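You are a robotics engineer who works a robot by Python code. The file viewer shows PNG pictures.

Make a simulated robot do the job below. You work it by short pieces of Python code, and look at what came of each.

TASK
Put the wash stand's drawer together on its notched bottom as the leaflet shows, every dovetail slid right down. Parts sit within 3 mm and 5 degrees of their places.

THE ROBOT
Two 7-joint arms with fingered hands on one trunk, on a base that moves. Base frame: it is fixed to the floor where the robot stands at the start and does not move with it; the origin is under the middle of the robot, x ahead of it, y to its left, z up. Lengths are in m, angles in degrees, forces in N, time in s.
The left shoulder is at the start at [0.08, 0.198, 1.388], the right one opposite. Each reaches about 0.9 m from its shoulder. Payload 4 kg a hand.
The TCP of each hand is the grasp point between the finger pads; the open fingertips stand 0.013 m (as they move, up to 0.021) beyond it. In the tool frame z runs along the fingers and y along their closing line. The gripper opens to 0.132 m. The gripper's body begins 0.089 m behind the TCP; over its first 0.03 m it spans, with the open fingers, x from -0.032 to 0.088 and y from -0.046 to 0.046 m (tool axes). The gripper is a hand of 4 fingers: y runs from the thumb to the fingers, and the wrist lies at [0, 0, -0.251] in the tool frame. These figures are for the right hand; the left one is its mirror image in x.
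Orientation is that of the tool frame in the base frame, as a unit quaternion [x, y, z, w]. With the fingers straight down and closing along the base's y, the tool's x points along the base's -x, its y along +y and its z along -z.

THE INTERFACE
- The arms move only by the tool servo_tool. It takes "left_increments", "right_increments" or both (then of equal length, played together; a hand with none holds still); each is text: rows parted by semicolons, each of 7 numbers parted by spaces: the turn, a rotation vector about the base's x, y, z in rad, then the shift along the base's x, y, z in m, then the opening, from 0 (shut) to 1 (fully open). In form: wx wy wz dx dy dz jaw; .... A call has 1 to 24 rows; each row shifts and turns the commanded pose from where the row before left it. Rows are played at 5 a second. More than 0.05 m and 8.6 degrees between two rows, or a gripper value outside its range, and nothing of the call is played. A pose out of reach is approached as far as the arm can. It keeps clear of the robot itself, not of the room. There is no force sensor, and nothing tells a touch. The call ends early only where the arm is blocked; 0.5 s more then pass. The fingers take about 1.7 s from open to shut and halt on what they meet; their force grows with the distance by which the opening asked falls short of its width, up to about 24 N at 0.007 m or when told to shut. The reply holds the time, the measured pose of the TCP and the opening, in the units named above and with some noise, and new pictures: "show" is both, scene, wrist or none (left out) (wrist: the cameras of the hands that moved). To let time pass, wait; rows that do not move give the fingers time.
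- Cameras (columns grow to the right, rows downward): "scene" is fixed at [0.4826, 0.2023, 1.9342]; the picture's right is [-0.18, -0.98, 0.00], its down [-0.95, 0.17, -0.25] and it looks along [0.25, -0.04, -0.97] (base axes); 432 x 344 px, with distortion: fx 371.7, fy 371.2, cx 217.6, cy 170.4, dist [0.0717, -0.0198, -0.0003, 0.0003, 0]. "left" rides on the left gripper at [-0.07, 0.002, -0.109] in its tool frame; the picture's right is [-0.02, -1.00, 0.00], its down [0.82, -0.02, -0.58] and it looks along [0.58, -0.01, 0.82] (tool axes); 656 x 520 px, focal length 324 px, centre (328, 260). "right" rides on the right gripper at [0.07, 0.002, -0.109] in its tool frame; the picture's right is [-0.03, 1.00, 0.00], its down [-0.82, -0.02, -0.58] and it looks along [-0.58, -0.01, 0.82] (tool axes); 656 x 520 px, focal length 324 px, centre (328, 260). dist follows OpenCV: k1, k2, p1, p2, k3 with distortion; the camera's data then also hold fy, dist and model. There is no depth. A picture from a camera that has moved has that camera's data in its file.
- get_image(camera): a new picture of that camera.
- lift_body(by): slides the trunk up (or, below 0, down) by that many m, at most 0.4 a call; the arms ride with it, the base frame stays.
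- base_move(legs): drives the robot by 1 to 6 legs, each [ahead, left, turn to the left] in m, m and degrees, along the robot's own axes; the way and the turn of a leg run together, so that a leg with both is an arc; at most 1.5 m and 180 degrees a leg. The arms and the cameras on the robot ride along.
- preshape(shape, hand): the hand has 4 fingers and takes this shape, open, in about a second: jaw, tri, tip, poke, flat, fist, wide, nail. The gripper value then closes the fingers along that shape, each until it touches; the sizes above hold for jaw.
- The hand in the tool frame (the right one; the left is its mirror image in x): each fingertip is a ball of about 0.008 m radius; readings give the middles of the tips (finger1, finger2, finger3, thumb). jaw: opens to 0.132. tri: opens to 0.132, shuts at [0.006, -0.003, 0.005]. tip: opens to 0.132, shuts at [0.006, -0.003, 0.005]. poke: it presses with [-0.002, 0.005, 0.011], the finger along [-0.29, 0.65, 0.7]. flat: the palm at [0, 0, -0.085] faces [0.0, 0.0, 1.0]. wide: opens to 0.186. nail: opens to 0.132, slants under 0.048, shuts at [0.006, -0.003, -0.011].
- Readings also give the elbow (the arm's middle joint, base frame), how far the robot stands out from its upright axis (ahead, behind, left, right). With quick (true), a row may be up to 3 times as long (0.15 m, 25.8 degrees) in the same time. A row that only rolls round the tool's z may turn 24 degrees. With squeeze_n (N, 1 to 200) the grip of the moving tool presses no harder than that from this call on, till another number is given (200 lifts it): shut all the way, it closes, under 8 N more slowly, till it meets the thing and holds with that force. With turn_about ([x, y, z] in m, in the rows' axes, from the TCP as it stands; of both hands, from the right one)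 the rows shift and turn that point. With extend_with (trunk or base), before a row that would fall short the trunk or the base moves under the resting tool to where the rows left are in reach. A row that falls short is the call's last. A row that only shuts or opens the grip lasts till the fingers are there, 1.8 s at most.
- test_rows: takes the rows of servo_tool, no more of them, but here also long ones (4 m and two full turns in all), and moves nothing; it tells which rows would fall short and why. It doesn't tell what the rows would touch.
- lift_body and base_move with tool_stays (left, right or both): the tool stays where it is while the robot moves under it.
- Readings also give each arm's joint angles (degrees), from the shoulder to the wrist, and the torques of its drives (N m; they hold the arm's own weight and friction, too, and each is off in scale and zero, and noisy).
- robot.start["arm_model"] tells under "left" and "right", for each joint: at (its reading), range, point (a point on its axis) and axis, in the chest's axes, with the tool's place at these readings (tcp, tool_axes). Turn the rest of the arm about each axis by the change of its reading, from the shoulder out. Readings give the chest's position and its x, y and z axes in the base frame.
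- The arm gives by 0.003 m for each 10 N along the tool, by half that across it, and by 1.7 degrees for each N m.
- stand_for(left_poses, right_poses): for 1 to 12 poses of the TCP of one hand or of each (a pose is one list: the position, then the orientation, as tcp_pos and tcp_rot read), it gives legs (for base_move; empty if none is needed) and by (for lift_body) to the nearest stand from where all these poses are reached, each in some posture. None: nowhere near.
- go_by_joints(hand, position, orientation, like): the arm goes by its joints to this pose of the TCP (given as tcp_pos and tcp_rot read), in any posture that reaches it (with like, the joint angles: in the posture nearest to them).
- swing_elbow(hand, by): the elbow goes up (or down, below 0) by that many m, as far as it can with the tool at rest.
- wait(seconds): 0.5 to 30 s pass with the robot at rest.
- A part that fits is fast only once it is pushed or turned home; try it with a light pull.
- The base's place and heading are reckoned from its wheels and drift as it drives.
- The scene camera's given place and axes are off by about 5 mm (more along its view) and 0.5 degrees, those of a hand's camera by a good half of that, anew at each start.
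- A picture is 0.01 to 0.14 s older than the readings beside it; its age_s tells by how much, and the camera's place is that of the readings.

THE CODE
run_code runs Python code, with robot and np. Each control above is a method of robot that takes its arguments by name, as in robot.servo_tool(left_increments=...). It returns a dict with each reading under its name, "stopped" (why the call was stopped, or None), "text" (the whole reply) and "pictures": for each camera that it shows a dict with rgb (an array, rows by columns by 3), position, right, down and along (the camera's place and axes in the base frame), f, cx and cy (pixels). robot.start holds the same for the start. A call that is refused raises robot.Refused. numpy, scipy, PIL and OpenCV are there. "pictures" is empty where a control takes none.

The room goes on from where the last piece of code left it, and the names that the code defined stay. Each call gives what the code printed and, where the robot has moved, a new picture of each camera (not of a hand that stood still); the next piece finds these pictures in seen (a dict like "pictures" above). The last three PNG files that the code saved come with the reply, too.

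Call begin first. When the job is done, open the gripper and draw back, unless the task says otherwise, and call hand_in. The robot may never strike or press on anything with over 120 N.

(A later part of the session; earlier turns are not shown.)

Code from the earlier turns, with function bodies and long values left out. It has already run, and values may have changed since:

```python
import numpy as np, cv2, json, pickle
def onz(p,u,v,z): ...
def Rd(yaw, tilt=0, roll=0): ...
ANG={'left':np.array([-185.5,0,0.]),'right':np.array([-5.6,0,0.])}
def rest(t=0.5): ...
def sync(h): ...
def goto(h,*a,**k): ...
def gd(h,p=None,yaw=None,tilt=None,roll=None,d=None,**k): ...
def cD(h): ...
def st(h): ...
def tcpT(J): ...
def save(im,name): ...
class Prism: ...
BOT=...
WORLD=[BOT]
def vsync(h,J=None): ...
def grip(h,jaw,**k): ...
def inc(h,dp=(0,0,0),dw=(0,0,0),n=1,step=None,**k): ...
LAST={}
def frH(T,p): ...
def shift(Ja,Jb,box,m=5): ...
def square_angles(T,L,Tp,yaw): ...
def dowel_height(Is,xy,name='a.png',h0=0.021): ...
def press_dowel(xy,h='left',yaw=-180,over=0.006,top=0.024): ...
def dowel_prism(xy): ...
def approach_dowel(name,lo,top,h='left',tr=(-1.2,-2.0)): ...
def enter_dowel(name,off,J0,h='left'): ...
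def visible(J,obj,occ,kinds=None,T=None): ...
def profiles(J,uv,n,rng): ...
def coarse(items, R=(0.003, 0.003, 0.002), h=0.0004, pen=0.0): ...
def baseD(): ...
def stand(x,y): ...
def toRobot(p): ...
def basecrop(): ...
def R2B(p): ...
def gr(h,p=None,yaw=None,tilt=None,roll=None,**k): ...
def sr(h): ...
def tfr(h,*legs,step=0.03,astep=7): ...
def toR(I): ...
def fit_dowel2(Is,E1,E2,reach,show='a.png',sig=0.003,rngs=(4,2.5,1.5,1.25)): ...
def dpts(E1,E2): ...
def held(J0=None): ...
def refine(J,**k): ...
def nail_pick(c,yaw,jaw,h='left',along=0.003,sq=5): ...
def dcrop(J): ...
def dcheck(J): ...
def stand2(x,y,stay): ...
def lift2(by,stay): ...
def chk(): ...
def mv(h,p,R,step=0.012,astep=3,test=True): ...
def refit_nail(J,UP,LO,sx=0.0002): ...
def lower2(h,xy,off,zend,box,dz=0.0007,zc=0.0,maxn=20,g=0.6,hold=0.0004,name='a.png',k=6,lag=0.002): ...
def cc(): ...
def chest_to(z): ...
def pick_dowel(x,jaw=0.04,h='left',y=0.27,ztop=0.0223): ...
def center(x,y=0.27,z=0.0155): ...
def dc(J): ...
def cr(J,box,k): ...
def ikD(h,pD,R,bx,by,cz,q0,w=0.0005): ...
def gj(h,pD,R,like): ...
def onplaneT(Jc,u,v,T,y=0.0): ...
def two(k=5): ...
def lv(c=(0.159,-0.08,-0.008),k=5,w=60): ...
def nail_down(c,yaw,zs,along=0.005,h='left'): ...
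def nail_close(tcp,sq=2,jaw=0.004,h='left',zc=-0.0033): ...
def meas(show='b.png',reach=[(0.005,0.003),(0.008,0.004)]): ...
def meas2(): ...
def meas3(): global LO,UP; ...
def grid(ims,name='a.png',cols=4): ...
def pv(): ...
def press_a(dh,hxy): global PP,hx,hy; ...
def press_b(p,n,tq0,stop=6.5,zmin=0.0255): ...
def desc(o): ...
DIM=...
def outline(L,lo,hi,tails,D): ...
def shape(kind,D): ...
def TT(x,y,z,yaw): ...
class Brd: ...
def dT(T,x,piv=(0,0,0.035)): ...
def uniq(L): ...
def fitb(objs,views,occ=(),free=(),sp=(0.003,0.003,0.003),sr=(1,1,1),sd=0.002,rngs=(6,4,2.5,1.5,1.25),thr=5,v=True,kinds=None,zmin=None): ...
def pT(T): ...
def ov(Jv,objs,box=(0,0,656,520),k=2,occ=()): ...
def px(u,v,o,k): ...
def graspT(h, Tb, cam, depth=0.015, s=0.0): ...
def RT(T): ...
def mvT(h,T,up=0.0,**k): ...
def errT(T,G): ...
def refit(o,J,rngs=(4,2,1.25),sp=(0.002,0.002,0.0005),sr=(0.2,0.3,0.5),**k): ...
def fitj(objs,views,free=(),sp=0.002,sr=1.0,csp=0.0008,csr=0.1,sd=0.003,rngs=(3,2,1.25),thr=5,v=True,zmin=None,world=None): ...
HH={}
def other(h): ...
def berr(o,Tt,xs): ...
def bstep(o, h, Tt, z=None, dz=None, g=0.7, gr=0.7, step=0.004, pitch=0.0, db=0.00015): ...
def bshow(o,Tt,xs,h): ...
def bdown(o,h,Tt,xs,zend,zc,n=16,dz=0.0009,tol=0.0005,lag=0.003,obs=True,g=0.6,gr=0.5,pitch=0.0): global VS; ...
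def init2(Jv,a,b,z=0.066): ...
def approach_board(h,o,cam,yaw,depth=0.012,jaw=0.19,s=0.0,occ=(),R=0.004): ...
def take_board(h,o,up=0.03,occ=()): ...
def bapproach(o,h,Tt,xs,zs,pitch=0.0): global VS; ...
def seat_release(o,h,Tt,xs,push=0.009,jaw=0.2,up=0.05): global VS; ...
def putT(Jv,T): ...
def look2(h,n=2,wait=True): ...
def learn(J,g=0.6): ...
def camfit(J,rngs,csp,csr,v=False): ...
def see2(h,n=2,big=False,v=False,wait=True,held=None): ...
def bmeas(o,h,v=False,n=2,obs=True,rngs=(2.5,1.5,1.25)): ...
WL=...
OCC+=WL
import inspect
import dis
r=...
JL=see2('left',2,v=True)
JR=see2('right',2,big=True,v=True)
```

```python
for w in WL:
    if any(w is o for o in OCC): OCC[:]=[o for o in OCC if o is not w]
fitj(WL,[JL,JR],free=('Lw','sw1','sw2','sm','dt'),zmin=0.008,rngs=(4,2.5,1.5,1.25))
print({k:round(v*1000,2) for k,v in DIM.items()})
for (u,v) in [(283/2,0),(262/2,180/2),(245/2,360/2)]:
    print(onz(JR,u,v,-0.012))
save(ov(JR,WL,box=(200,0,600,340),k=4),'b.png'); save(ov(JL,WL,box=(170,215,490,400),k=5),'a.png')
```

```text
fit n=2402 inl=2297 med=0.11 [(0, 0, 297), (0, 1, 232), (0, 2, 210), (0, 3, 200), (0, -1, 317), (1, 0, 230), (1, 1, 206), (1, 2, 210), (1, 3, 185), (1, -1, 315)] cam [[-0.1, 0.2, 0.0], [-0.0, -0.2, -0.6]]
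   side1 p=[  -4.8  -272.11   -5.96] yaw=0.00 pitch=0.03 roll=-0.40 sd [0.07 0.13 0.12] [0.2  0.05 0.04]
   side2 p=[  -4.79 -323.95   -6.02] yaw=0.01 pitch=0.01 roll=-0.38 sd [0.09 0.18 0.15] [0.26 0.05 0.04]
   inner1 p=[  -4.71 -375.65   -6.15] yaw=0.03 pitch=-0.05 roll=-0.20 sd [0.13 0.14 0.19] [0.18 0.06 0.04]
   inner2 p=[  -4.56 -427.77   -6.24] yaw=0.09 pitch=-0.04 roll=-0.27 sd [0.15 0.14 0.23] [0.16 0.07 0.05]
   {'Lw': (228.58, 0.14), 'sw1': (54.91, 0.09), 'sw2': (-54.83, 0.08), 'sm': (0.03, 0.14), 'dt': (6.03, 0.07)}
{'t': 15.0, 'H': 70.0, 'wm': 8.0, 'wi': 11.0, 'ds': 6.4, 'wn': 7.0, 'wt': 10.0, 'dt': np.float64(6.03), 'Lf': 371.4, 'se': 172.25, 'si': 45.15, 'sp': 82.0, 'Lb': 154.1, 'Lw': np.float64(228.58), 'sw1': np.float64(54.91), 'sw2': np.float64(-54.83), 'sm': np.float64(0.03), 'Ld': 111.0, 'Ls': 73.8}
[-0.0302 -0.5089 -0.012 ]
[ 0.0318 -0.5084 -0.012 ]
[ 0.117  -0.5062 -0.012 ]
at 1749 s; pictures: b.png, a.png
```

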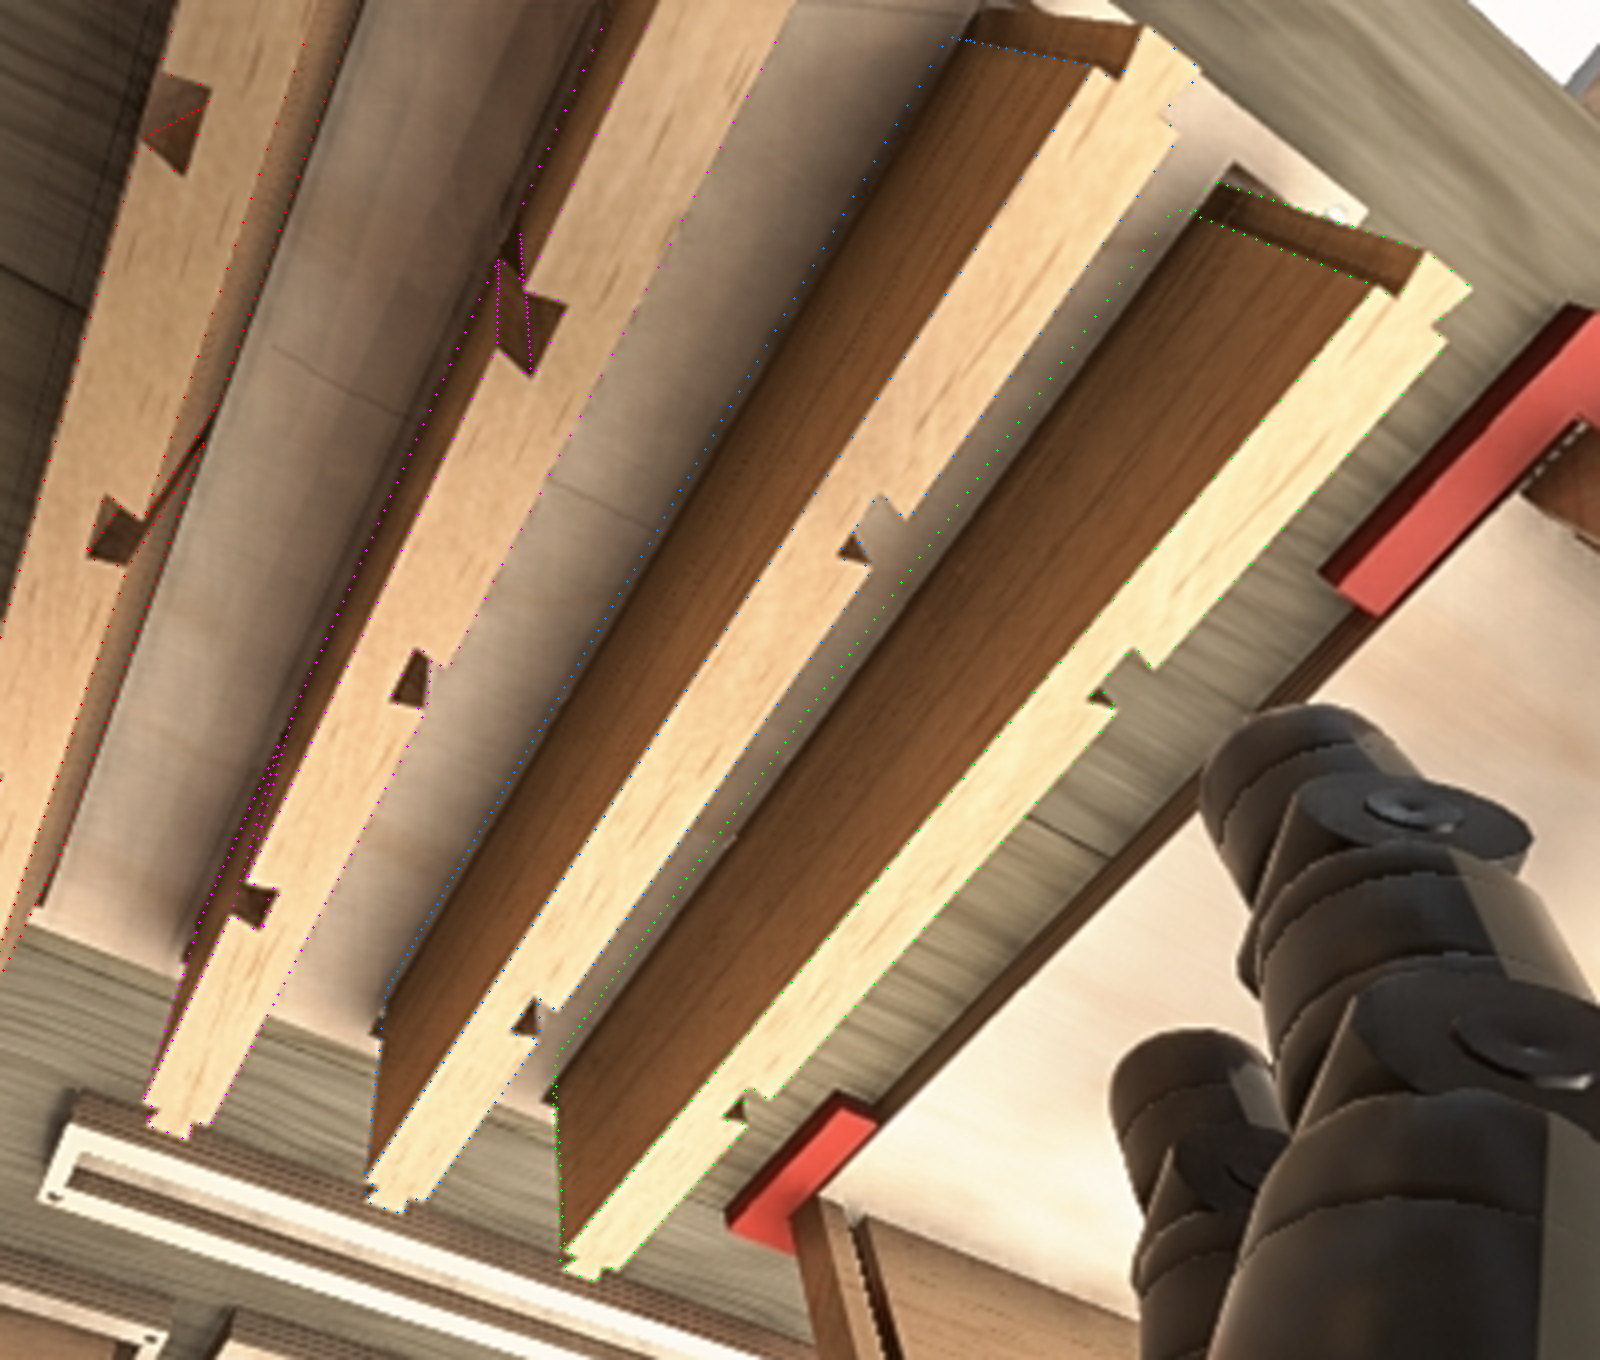

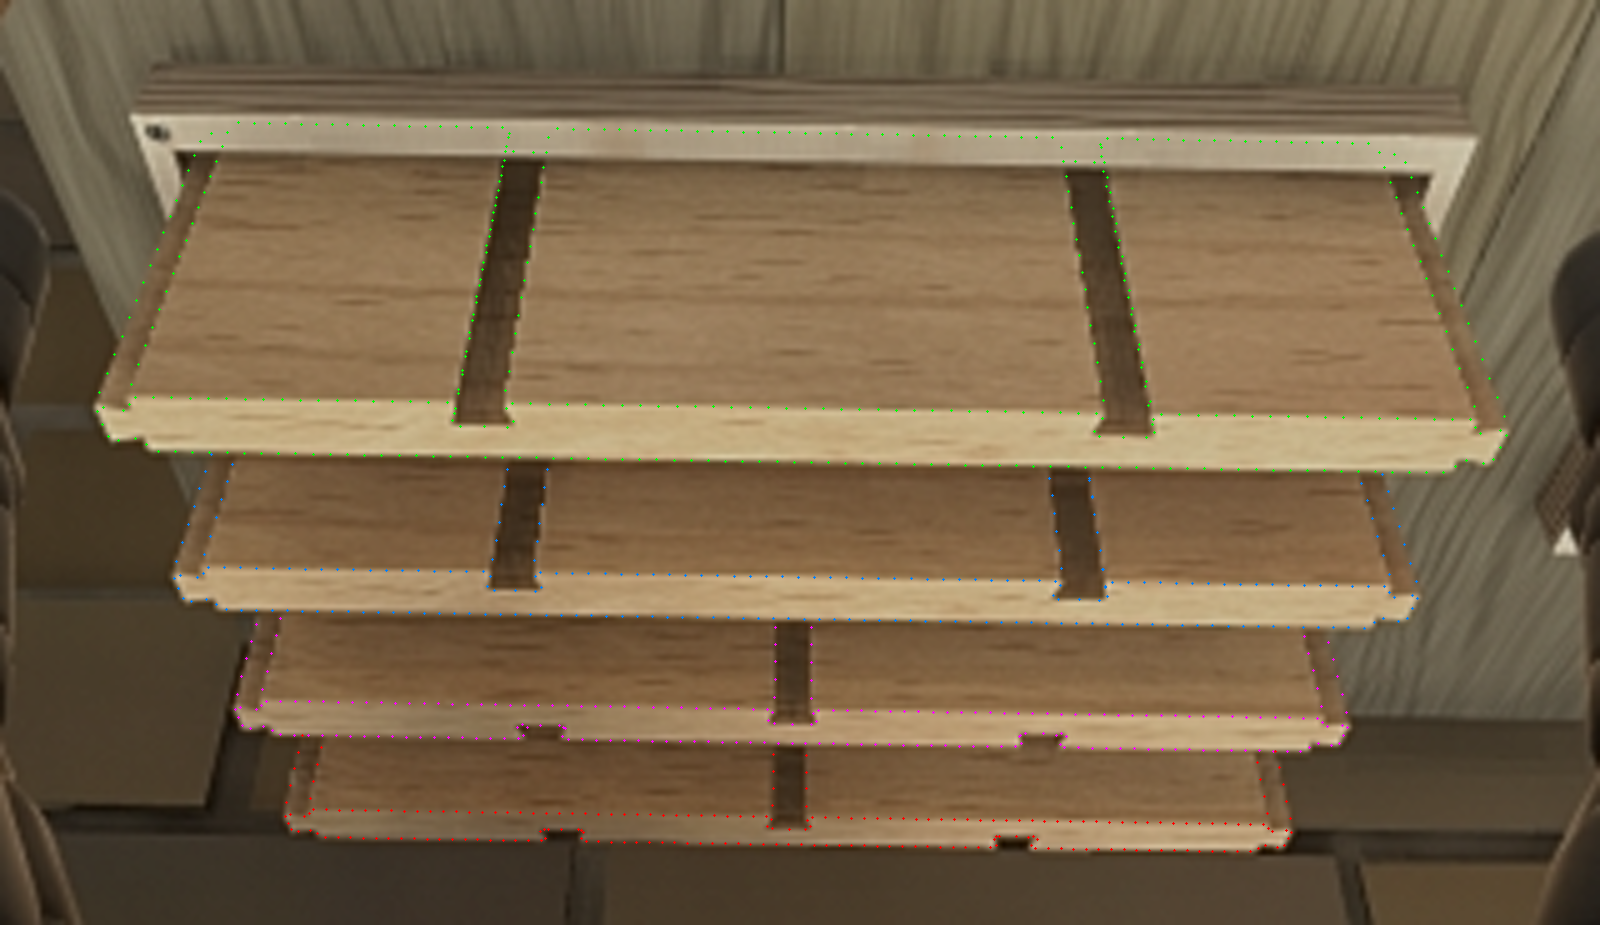

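```python
D0=dict(DIM)
fitj(WL,[JL,JR],free=('Lw','dt','wn','wt','wm','wi','ds'),zmin=0.008,rngs=(1.5,1.25))
save(cr(JR,(440,0,580,100),12),'a.png')
```

```text
fit n=2403 inl=2298 med=0.11 [(0, 0, 297), (0, 1, 232), (0, 2, 209), (0, 3, 200), (0, -1, 317), (1, 0, 230), (1, 1, 206), (1, 2, 212), (1, 3, 184), (1, -1, 316)] cam [[-0.0, -0.0, -0.0], [-0.0, -0.1, -0.1]]
   side1 p=[  -4.8  -272.11   -6.  ] yaw=0.00 pitch=0.03 roll=-0.38 sd [0.06 0.12 0.12] [0.19 0.05 0.04]
   side2 p=[  -4.77 -324.01   -6.08] yaw=0.01 pitch=0.01 roll=-0.40 sd [0.09 0.17 0.15] [0.27 0.05 0.04]
   inner1 p=[  -4.71 -375.6    -6.22] yaw=0.04 pitch=-0.05 roll=-0.15 sd [0.12 0.14 0.19] [0.18 0.06 0.04]
   inner2 p=[  -4.57 -427.76   -6.32] yaw=0.09 pitch=-0.04 roll=-0.25 sd [0.14 0.14 0.23] [0.16 0.07 0.04]
   {'Lw': (228.57, 0.13), 'dt': (6.08, 0.08), 'wn': (7.36, 0.42), 'wt': (9.45, 0.28), 'wm': (7.92, 0.1), 'wi': (10.95, 0.17), 'ds': (6.35, 0.07)}
at 1749 s; pictures: a.png
```

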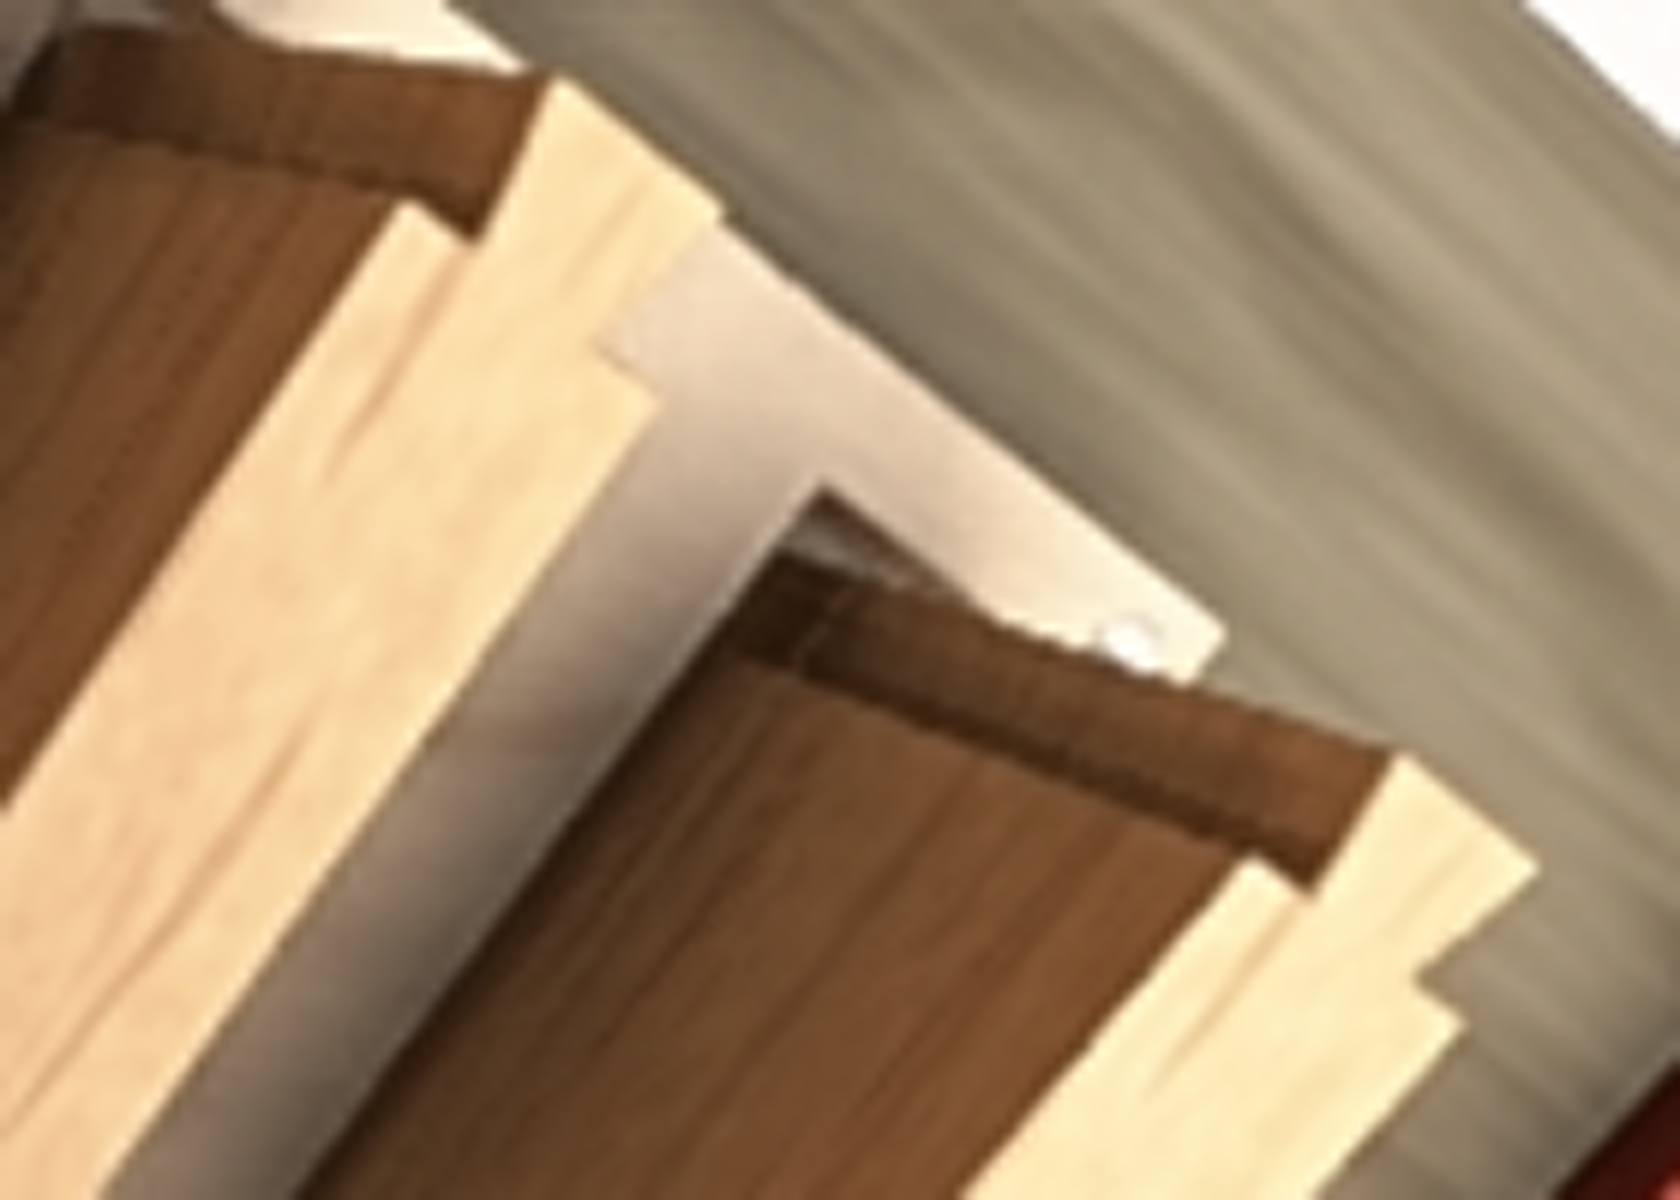

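```python
def P(u,v,z=0.064): return onz(JR,440+u/12-0.5,v/12-0.5,z)*1000
for n,(u,v) in dict(t1=(1402,752),t2=(1540,868),n1=(1312,897),n2=(1416,985),s1=(1252,855),s2=(1466,1022),T1=(555,76),T2=(724,213),N1=(476,246),N2=(603,348),S1=(407,200),S2=(658,400)).items():
    print(n,P(u,v).round(2))
for k in ['wn','wt','wm','wi','ds','dt']: DIM[k]=D0[k]
```

```text
t1 [-125.16 -276.48   64.  ]
t2 [-125.03 -266.83   64.  ]
n1 [-119.32 -275.12   64.  ]
n2 [-119.13 -267.69   64.  ]
s1 [-119.19 -279.02   64.  ]
s2 [-119.19 -264.24   64.  ]
T1 [-124.99 -328.44   64.  ]
T2 [-124.97 -318.76   64.  ]
N1 [-119.26 -327.17   64.  ]
N2 [-119.19 -319.77   64.  ]
S1 [-119.06 -330.87   64.  ]
S2 [-118.96 -316.29   64.  ]
at 1749 s; pictures: none, as the robot has not moved
```

```python
DIM['wn']=0.0071; DIM['wt']=0.0098; DIM['sw1']=0.0549; DIM['sw2']=-0.0549; DIM['sm']=0.0; DIM['dt']=0.006; DIM['Lw']=0.2286
print(WL[0].__dict__.keys(), [n for n in dir(Brd) if not n.startswith('__')], Brd.__mro__)
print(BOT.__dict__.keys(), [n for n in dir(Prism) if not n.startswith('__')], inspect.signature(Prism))
import io,contextlib
def dump(f):
    s=io.StringIO()
    dis.dis(f,file=s,depth=1)
    out=[];cur=[]
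    for ins in dis.get_instructions(f):
        if ins.opname in('LOAD_CONST','LOAD_GLOBAL','LOAD_FAST','LOAD_ATTR','LOAD_DEREF','STORE_FAST','STORE_ATTR','BINARY_OP','COMPARE_OP','LOAD_FAST_LOAD_FAST','STORE_DEREF','STORE_GLOBAL','LOAD_FAST_BORROW','LOAD_SMALL_INT','LOAD_FAST_BORROW_LOAD_FAST_BORROW'):
            a=ins.argrepr or str(ins.argval)
            a=a.replace('NULL + ','').replace(' + NULL|self','').replace(' + NULL','')
            if a.startswith('<code'): a='<code>'
            cur.append(('->' if ins.opname.startswith('STORE') else '')+('.' if 'ATTR' in ins.opname else '')+a)
        elif ins.opname.startswith('CALL'): cur.append('()')
        elif ins.opname in('BINARY_SUBSCR',): cur.append('[]')
        elif ins.opname in('STORE_SUBSCR',): cur.append('->[]')
        elif 'JUMP' in ins.opname or ins.opname in('RETURN_VALUE','FOR_ITER'): cur.append(ins.opname.replace('POP_JUMP_','').lower())
    print(f.__name__+':',' '.join(cur))
for f_ in [Brd.__init__]+[getattr(Brd,n) for n in dir(Brd) if not n.startswith('__') and callable(getattr(Brd,n))]+[see2,look2,camfit,learn,vsync,bmeas,bstep,berr,bdown]:
    dump(f_); print()
```

```text
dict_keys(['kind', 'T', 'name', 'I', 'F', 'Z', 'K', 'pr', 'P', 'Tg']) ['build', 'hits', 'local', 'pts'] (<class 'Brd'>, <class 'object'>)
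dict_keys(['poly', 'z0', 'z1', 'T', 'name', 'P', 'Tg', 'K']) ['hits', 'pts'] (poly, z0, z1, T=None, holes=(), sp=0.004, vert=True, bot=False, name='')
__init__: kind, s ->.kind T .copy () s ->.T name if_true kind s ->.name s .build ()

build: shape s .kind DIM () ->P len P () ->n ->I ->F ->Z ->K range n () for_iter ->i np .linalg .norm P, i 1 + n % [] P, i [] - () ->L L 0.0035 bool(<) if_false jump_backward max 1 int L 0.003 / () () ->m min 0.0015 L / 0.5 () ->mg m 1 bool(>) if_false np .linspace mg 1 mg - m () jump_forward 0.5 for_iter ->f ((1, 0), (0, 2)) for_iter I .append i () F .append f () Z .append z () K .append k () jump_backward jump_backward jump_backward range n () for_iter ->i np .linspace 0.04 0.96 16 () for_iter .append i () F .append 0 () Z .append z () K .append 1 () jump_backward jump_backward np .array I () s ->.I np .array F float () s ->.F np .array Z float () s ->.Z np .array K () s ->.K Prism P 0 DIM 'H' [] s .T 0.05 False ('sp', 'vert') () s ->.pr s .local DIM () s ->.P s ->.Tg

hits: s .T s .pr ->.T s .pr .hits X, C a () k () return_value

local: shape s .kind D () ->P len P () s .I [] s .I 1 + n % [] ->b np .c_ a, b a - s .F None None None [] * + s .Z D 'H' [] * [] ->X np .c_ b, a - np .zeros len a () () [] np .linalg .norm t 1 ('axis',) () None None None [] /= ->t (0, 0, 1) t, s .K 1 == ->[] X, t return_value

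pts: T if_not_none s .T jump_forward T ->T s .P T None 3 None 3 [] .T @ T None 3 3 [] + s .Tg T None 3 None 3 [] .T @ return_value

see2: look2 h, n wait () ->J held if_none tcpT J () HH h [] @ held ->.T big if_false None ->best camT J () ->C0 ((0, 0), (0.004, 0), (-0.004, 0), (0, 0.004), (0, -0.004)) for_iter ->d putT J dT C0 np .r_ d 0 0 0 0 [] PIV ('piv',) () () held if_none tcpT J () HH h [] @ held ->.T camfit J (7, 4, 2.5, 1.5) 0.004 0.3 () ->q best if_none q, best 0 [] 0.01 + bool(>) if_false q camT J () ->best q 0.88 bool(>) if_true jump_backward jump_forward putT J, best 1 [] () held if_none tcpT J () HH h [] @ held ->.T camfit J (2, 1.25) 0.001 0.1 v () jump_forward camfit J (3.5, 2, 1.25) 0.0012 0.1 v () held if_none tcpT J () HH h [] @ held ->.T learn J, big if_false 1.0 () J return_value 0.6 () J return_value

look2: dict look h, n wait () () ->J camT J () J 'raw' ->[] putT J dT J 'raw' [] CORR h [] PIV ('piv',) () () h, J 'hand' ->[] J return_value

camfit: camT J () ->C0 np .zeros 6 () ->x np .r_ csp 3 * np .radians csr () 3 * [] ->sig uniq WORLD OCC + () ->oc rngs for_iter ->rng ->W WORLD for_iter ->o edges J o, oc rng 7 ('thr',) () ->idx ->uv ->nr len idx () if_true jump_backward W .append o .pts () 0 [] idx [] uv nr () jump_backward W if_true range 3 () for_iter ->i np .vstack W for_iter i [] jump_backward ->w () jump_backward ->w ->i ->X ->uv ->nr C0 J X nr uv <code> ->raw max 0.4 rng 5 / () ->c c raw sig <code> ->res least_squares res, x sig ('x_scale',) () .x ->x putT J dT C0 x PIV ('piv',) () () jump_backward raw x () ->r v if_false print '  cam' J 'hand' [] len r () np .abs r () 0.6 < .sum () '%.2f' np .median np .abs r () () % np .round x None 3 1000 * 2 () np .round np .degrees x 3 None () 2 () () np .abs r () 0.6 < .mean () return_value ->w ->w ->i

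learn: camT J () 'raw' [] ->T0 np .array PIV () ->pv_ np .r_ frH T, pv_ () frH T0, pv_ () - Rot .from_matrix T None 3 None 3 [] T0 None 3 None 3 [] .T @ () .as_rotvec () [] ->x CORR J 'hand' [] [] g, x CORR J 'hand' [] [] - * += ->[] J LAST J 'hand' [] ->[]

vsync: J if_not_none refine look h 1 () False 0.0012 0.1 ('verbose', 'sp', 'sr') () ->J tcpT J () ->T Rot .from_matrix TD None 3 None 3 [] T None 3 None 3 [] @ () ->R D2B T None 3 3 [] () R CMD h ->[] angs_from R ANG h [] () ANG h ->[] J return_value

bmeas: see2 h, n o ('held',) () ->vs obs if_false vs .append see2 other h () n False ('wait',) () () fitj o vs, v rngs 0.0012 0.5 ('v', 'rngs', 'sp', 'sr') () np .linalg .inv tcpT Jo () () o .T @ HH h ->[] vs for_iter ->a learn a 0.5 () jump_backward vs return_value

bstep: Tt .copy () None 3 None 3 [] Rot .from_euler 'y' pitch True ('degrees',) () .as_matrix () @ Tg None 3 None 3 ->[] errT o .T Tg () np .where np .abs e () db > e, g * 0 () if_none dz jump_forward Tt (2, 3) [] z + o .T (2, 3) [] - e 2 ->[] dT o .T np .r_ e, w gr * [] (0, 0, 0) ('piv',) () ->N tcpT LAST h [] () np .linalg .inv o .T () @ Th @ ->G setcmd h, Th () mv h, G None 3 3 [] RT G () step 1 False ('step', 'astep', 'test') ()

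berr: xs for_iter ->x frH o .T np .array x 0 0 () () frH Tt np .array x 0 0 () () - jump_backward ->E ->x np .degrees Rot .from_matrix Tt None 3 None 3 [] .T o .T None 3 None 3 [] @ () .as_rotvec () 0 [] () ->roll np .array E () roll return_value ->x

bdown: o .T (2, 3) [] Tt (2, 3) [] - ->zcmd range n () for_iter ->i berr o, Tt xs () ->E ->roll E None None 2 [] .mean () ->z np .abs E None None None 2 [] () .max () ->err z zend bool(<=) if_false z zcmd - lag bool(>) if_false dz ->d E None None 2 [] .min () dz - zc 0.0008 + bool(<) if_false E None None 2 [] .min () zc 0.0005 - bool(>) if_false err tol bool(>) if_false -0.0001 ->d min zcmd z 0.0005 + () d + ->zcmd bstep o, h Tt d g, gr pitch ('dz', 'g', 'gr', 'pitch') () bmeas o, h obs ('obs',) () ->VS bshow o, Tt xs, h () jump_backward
at 1749 s; pictures: none, as the robot has not moved
```

```python
def rm(L,o): L[:]=[a for a in L if a is not o]
def fixw(o,zc=0.014):
    o.build(); m=o.Z*DIM['H']>zc
    o.I=o.I[m]; o.F=o.F[m]; o.Z=o.Z[m]; o.K=o.K[m]; o.P,o.Tg=o.local(DIM)
    rm(OCC,o); rm(WORLD,o); WORLD.append(o)
def freew(o):
    rm(WORLD,o); rm(OCC,o); o.build(); OCC.append(o)
for w in WL: fixw(w)
def gerr(h,G,J):
    e,w=errT(tcpT(J),G); print('  grasp err',np.round(e*1000,1),np.round(np.degrees(w),2)); return e,w
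def app_a(h,o,cam,yaw,depth=0.011,jaw=0.16,s=0.0):
    G=graspT(h,o.T,cam,depth,s)
    gd(h,(G[0,3],G[1,3],G[2,3]+0.06),yaw,0,0,step=0.025,astep=7,jaw=jaw)
    J=see2(h,2,v=True); vsync(h,J); mvT(h,G,0.04,step=0.008,test=False)
    J=see2(h,2,v=True); gerr(h,G,J); return G,J
def app_b(h,G):
    J=LAST[h]
    for up,stp in ((0.024,0.008),(0.012,0.005),(0.0,0.004)):
        vsync(h,J); mvT(h,G,up,step=stp,test=False)
        J=see2(h,2,v=True); gerr(h,G,J)
    st(h); return J
def obsT(h,tg,view,dist=0.2,tilt=15,off=8):
    yaw=view-180 if h=='left' else view
    tl=tilt if h=='left' else -tilt
    R=Rd(yaw,tl,0).as_matrix(); sg=-1 if h=='left' else 1
    c=np.array([sg*0.07,0.002,-0.109]); a=np.radians(35.3-off); d=np.array([-sg*np.sin(a),0,np.cos(a)])
    cam=np.array(tg)-dist*(R@d)
    return cam-R@c,yaw,tl
print(obsT('left',(0.118,0.045,0.075),-120), obsT('left',(0.118,-0.045,0.075),-125))
I2=WL[3]; I1=WL[2]
sync('right')
G,J=app_a('right',I2,+1,0)
st('right')
save(ov(J,WL,k=2),'a.png')
```

```text
(array([0.1391, 0.0776, 0.1358]), -300, 15) (array([ 0.1419, -0.0144,  0.1358]), -305, 15)
  cam right 423 399 0.12 [-1.48  0.45  0.22] [ 0.07  0.01 -0.1 ]
  cam right 409 366 0.16 [ 0.63 -1.13 -0.8 ] [-0.    0.01  0.  ]
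  grasp err [ -1.1  -1.  -40.1] [-0.44 -0.2  -1.21]
right t=1765.0 D=[   1.  -423.3   97.2] ang=[-177.9   -0.1    0.2] err=[ 5.7  4.  -0.5] w=20.7 q=[22.4, -3.0, 14.4, 106.2, 107.0, 162.8, 173.4] el=[-0.27 -0.31  0.24]
at 1765 s; pictures: scene, right, a.png
```

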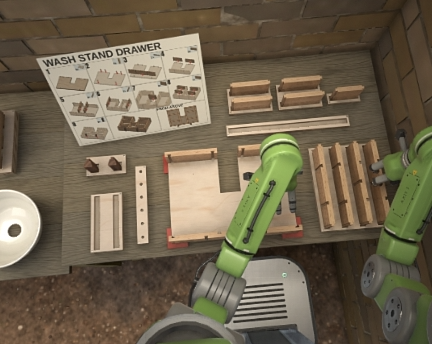

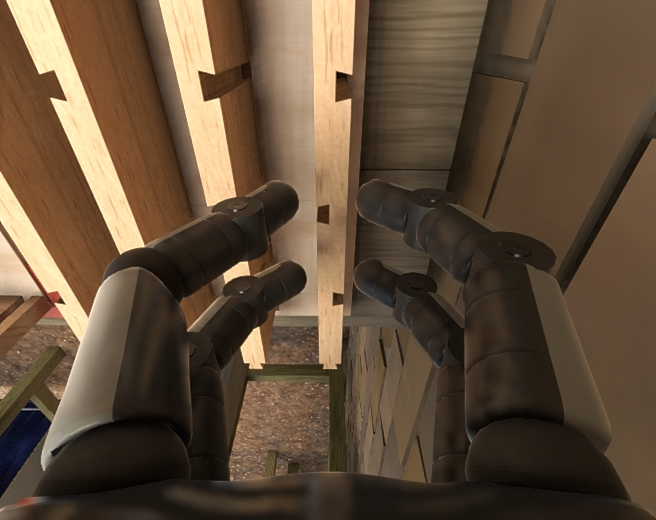

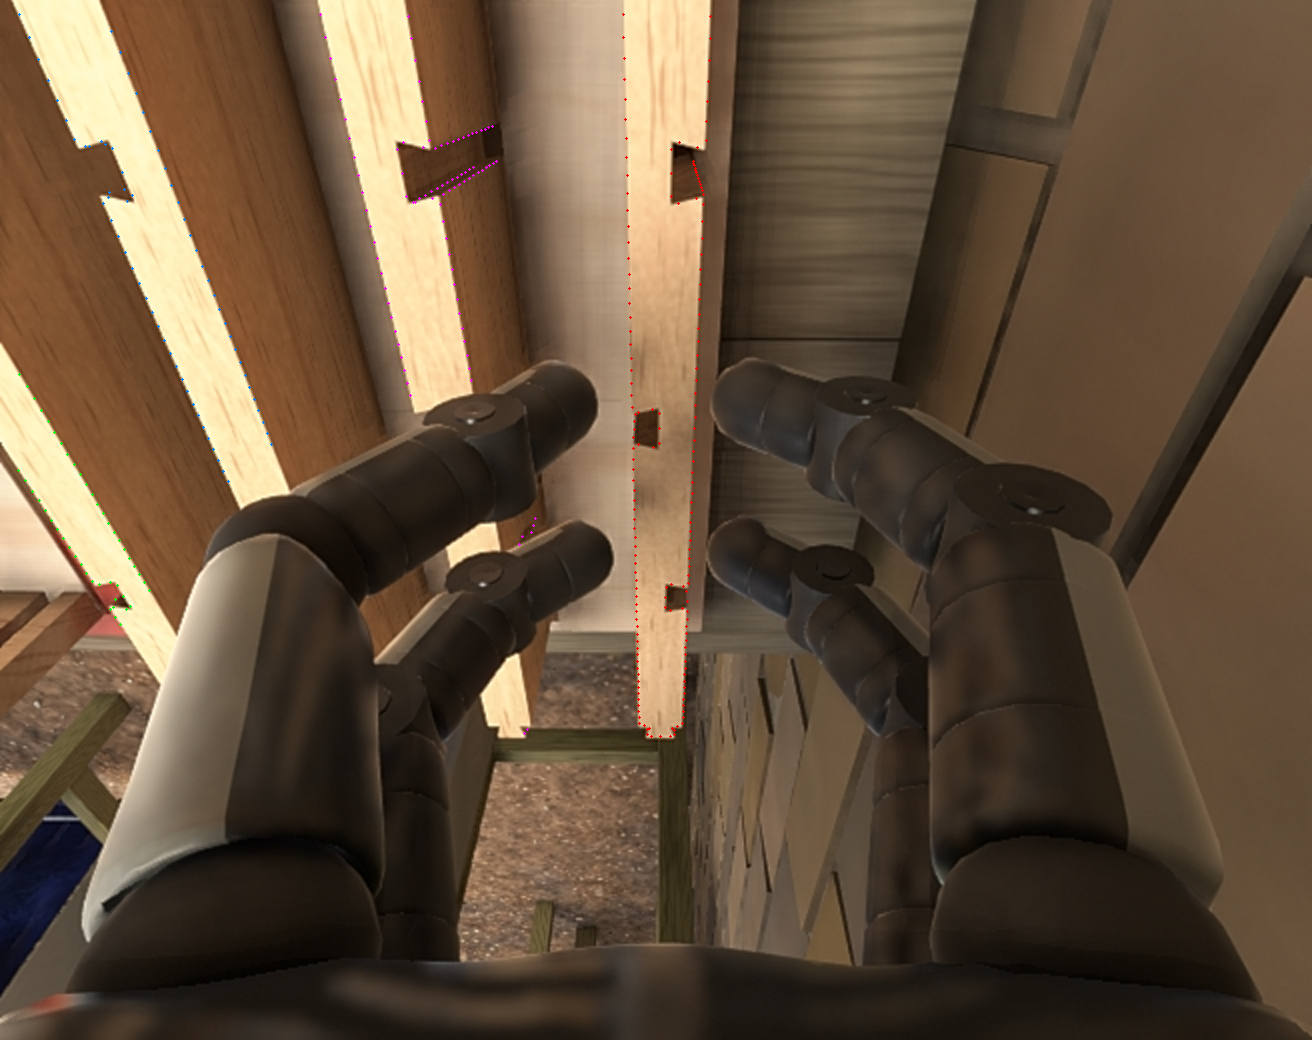

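```python
sync('right')
print(ANG['right'])
gd('right',d=(0,0.01,0.025))
gd('right',yaw=-90,tilt=0,roll=0,astep=7); st('right')
gd('right',yaw=0,tilt=0,roll=0,astep=7); st('right')
def app_a(h,o,yaw,depth=0.011,jaw=0.16,s=0.0):
    Rw=Rd(yaw,0,0).as_matrix()
    G=max([graspT(h,o.T,c,depth,s) for c in (1,-1)],key=lambda G:np.trace(G[:3,:3].T@Rw))
    assert np.trace(G[:3,:3].T@Rw)>2.9
    gd(h,(G[0,3],G[1,3],G[2,3]+0.06),yaw,0,0,step=0.025,astep=7,jaw=jaw)
    J=see2(h,2,v=True); vsync(h,J); mvT(h,G,0.04,step=0.008,test=False)
    J=see2(h,2,v=True); gerr(h,G,J); st(h); return G,J
G,J=app_a('right',I2,0)
save(ov(J,WL,k=2),'a.png')
```

```text
[-183.6691   -0.1219    0.2255]
right hand would fall short: row 1 (row 1: joint 6, 7 at its end (1 is at the shoulder); short by 0.018 m and 0.0 degrees; another posture of the arm reaches the last pose; with extend_with the robot looks for a place from which the rows are in reach)
NOT REACHABLE right [ 0.6456 -0.2825  0.953 ] [-183.6691   -0.1219    0.2255] 99 [0.]
Traceback (most recent call last):
  File "code213", line 3, in <module>
    gd('right',d=(0,0.01,0.025))
    ~~^^^^^^^^^^^^^^^^^^^^^^^^^^
Stop: move failed
at 1765 s; pictures: scene
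```

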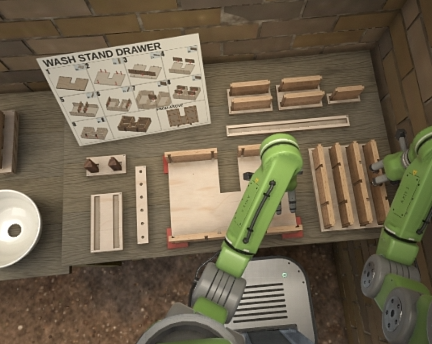

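```python
sync('right')
gd('right',yaw=-150,d=(0,0,0.006),astep=5); st('right')
gd('right',yaw=-90,tilt=0,roll=0,d=(0,0.01,0.02),astep=7); st('right')
gd('right',yaw=0,tilt=0,roll=0,astep=7); st('right')
def app_a(h,o,yaw,depth=0.011,jaw=0.16,s=0.0):
    Rw=Rd(yaw,0,0).as_matrix()
    G=max([graspT(h,o.T,c,depth,s) for c in (1,-1)],key=lambda G:np.trace(G[:3,:3].T@Rw))
    assert np.trace(G[:3,:3].T@Rw)>2.9
    gd(h,(G[0,3],G[1,3],G[2,3]+0.06),yaw,0,0,step=0.025,astep=7,jaw=jaw)
    J=see2(h,2,v=True); vsync(h,J); mvT(h,G,0.04,step=0.008,test=False)
    J=see2(h,2,v=True); gerr(h,G,J); st(h); return G,J
G,J=app_a('right',I2,0)
save(ov(J,WL,k=2),'a.png')
```

```text
right t=1766.5 D=[   2.2 -424.1  104.5] ang=[-150.2    0.2    0.3] err=[ 1.2 -0.9  1.3] w=20.7 q=[22.5, -7.2, 23.1, 101.8, 107.4, 162.5, 145.9] el=[-0.27 -0.32  0.25]
right t=1768.8 D=[   1.5 -412.6  124.3] ang=[-89.9   0.   -0.2] err=[0.4 0.7 1.1] w=20.7 q=[20.7, -16.7, 39.8, 92.0, 115.3, 153.5, 95.6] el=[-0.28 -0.31  0.28]
right t=1771.7 D=[   1.4 -413.4  124.6] ang=[ 0.   0.1 -0.2] err=[ 0.3 -0.1  1.4] w=20.7 q=[20.9, -25.2, 56.1, 79.7, 123.4, 143.7, 13.3] el=[-0.28 -0.31  0.3 ]
  cam right 447 429 0.11 [-1.08 -0.08  0.04] [ 0.08 -0.09 -0.14]
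  cam right 394 381 0.18 [-0.1  -0.17  0.59] [0.01 0.06 0.03]
  grasp err [  0.4  -0.1 -40. ] [-0.43  0.12  0.18]
right t=1774.2 D=[   0.2 -424.    96.8] ang=[ 0.6 -0.1 -0.2] err=[ 4.9  3.3 -0.9] w=20.7 q=[22.8, -22.9, 51.0, 81.4, 125.7, 140.7, 13.1] el=[-0.28 -0.31  0.28]
at 1774 s; pictures: scene, right, a.png
```

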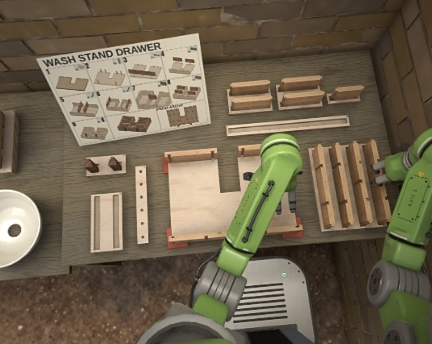

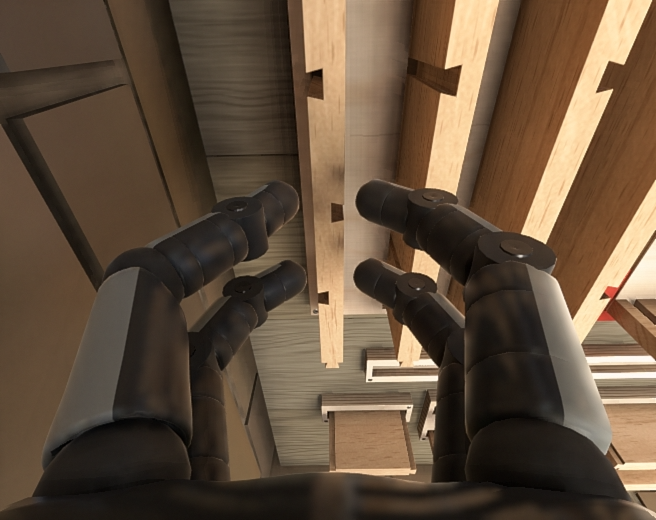

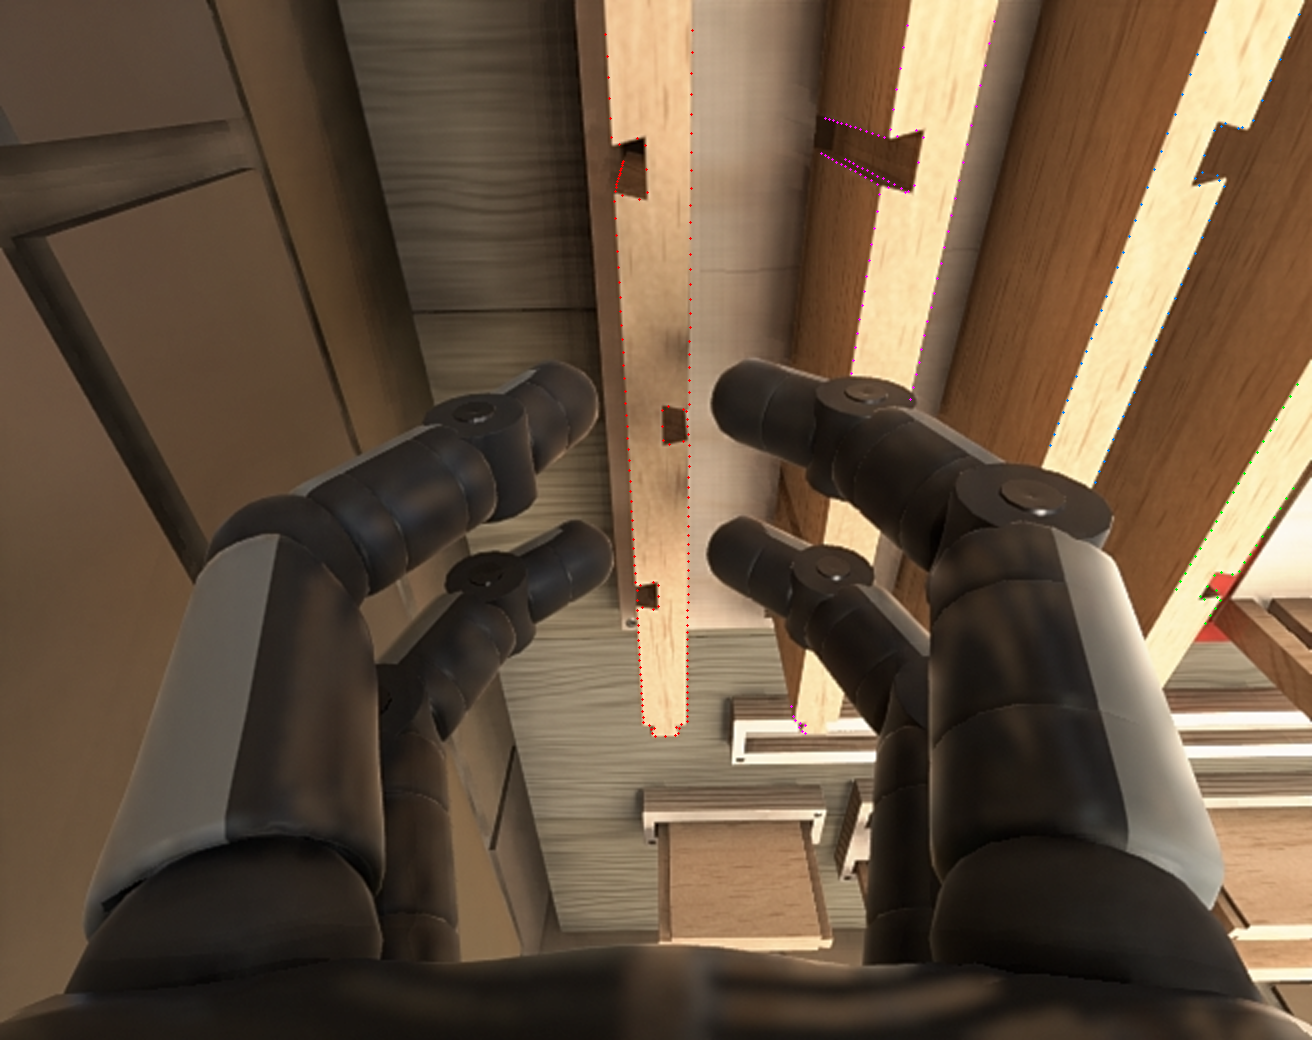

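```python
J=app_b('right',G)
save(ov(J,WL,k=2),'a.png')
```

```text
cam right 327 303 0.20 [ 0.72  0.13 -0.37] [-0.05  0.05 -0.1 ]
  grasp err [ -0.1  -0.1 -24.8] [ 0.27  0.   -0.34]
  cam right 286 268 0.19 [-0.77  0.32 -0.63] [0.03 0.06 0.06]
  grasp err [  0.1   0.3 -12.1] [ 0.22 -0.07  0.15]
  cam right 261 239 0.20 [-0.29  0.42  0.26] [-0.06 -0.05  0.02]
  grasp err [-0.3 -0.7 -0.2] [-0.37 -0.17  0.12]
right t=1778.9 D=[   1.1 -423.4   58.3] ang=[ 0.6  0.1 -0.1] err=[5.7 4.1 0.6] w=20.7 q=[22.5, -19.8, 43.2, 81.9, 130.9, 133.2, 18.6] el=[-0.29 -0.31  0.26]
at 1779 s; pictures: scene, right, a.png
```

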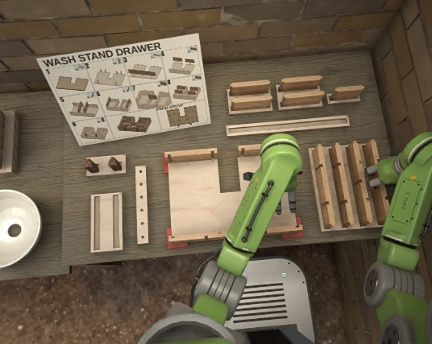

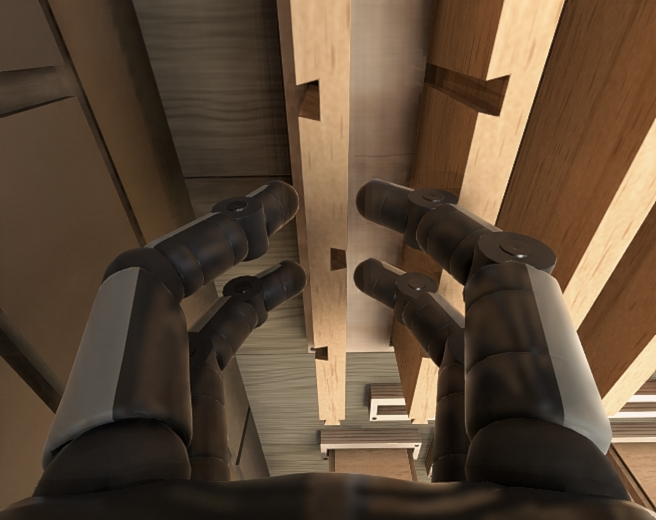

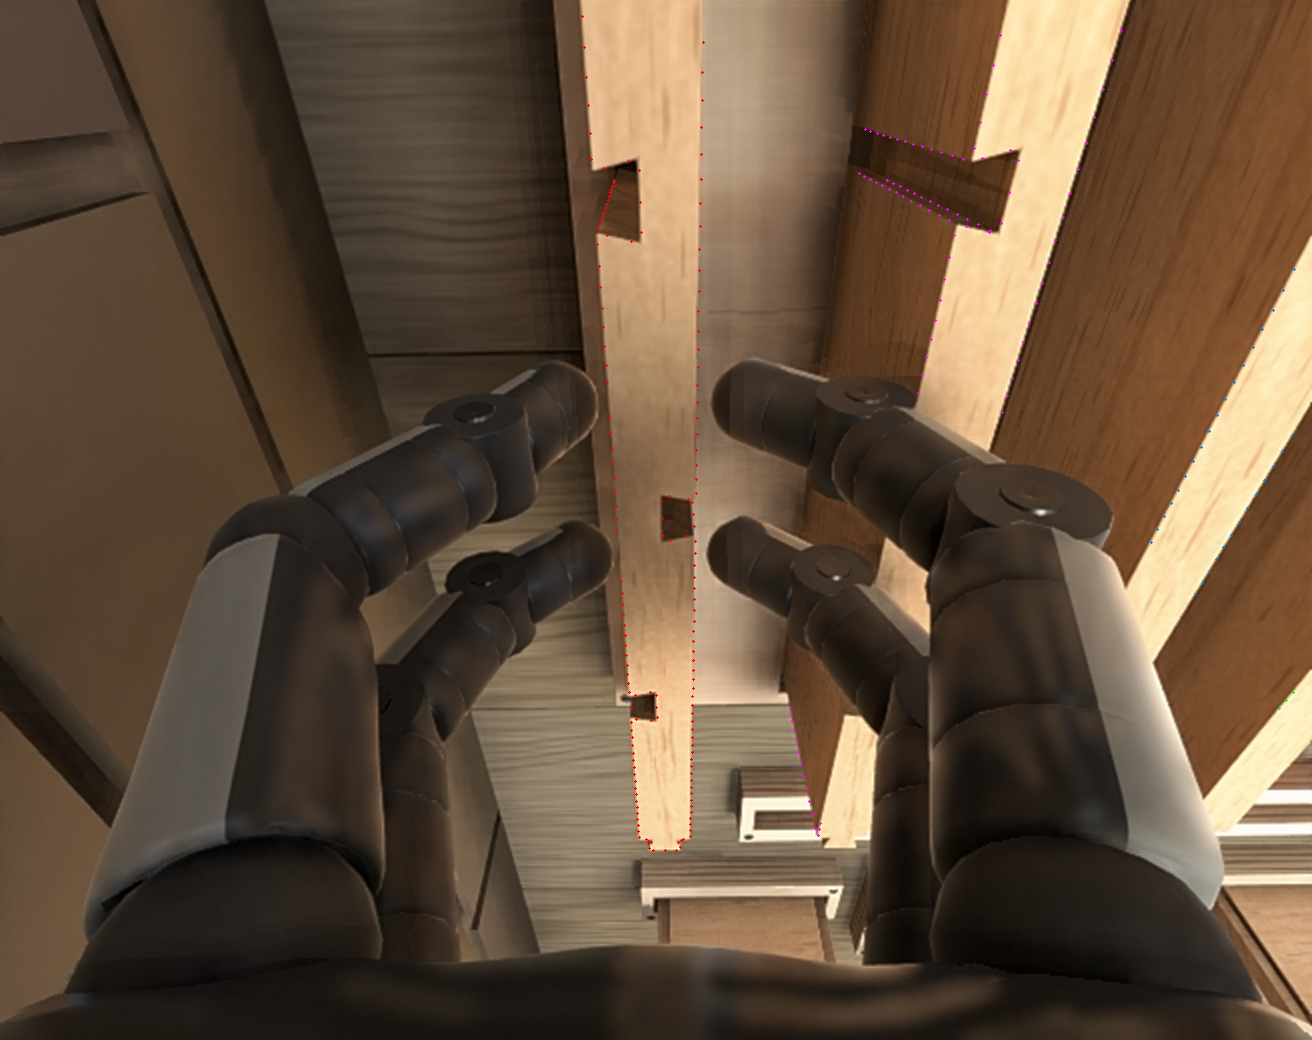

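```python
def take2(h,o,zc=0.15,obs=True):
    grip(h,0.0,squeeze_n=200); rest(0.8)
    freew(o)
    J=see2(h,2); vs=[J]
    if obs: vs.append(see2(other(h),2,wait=False))
    fitj([o],vs,zmin=0.008,v=False,sp=0.0012,sr=0.5,rngs=(3,1.5,1.25))
    HH[h]=np.linalg.inv(tcpT(J))@o.T; print('held',pT(o.T)); st(h)
    vsync(h,J)
    inc(h,(0,0,0.03),step=0.005)
    z=cD(h)[2] if False else None
    gd(h,d=(0,0,zc-(tcpT(J)[2,3]+0.03)),step=0.012)
    vs=bmeas(o,h,obs=obs,rngs=(4,2.5,1.5,1.25)); print('lifted',pT(o.T)); print(HH[h].round(4)); st(h)
    return vs
VS=take2('right',I2,0.155)
save(ov(VS[1],[I2]+WL[:3],k=2),'a.png')
```

```text
held p=[  -4.3  -427.68   -5.8 ] yaw=-0.39 pitch=-0.30 roll=-0.73
right t=1781.1 D=[   1.1 -423.6   57.8] ang=[ 0.7  0.1 -0.1] err=[5.7 3.9 0.1] w=11.7 q=[22.5, -19.8, 43.1, 81.9, 130.9, 133.1, 18.6] el=[-0.29 -0.31  0.26]
lifted p=[  -4.55 -427.13   92.55] yaw=-0.50 pitch=-0.30 roll=-0.40
[[-1.     -0.0075  0.0058  0.0001]
 [-0.0075  0.9999  0.0075 -0.0004]
 [-0.0059  0.0075 -1.      0.0628]
 [ 0.      0.      0.      1.    ]]
right t=1784.8 D=[   0.9 -425.3  156. ] ang=[ 0.6  0.1 -0.1] err=[5.1 1.7 1. ] w=11.7 q=[22.5, -27.9, 66.7, 76.3, 114.7, 154.1, 2.4] el=[-0.27 -0.31  0.31]
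at 1785 s; pictures: scene, right, a.png
```

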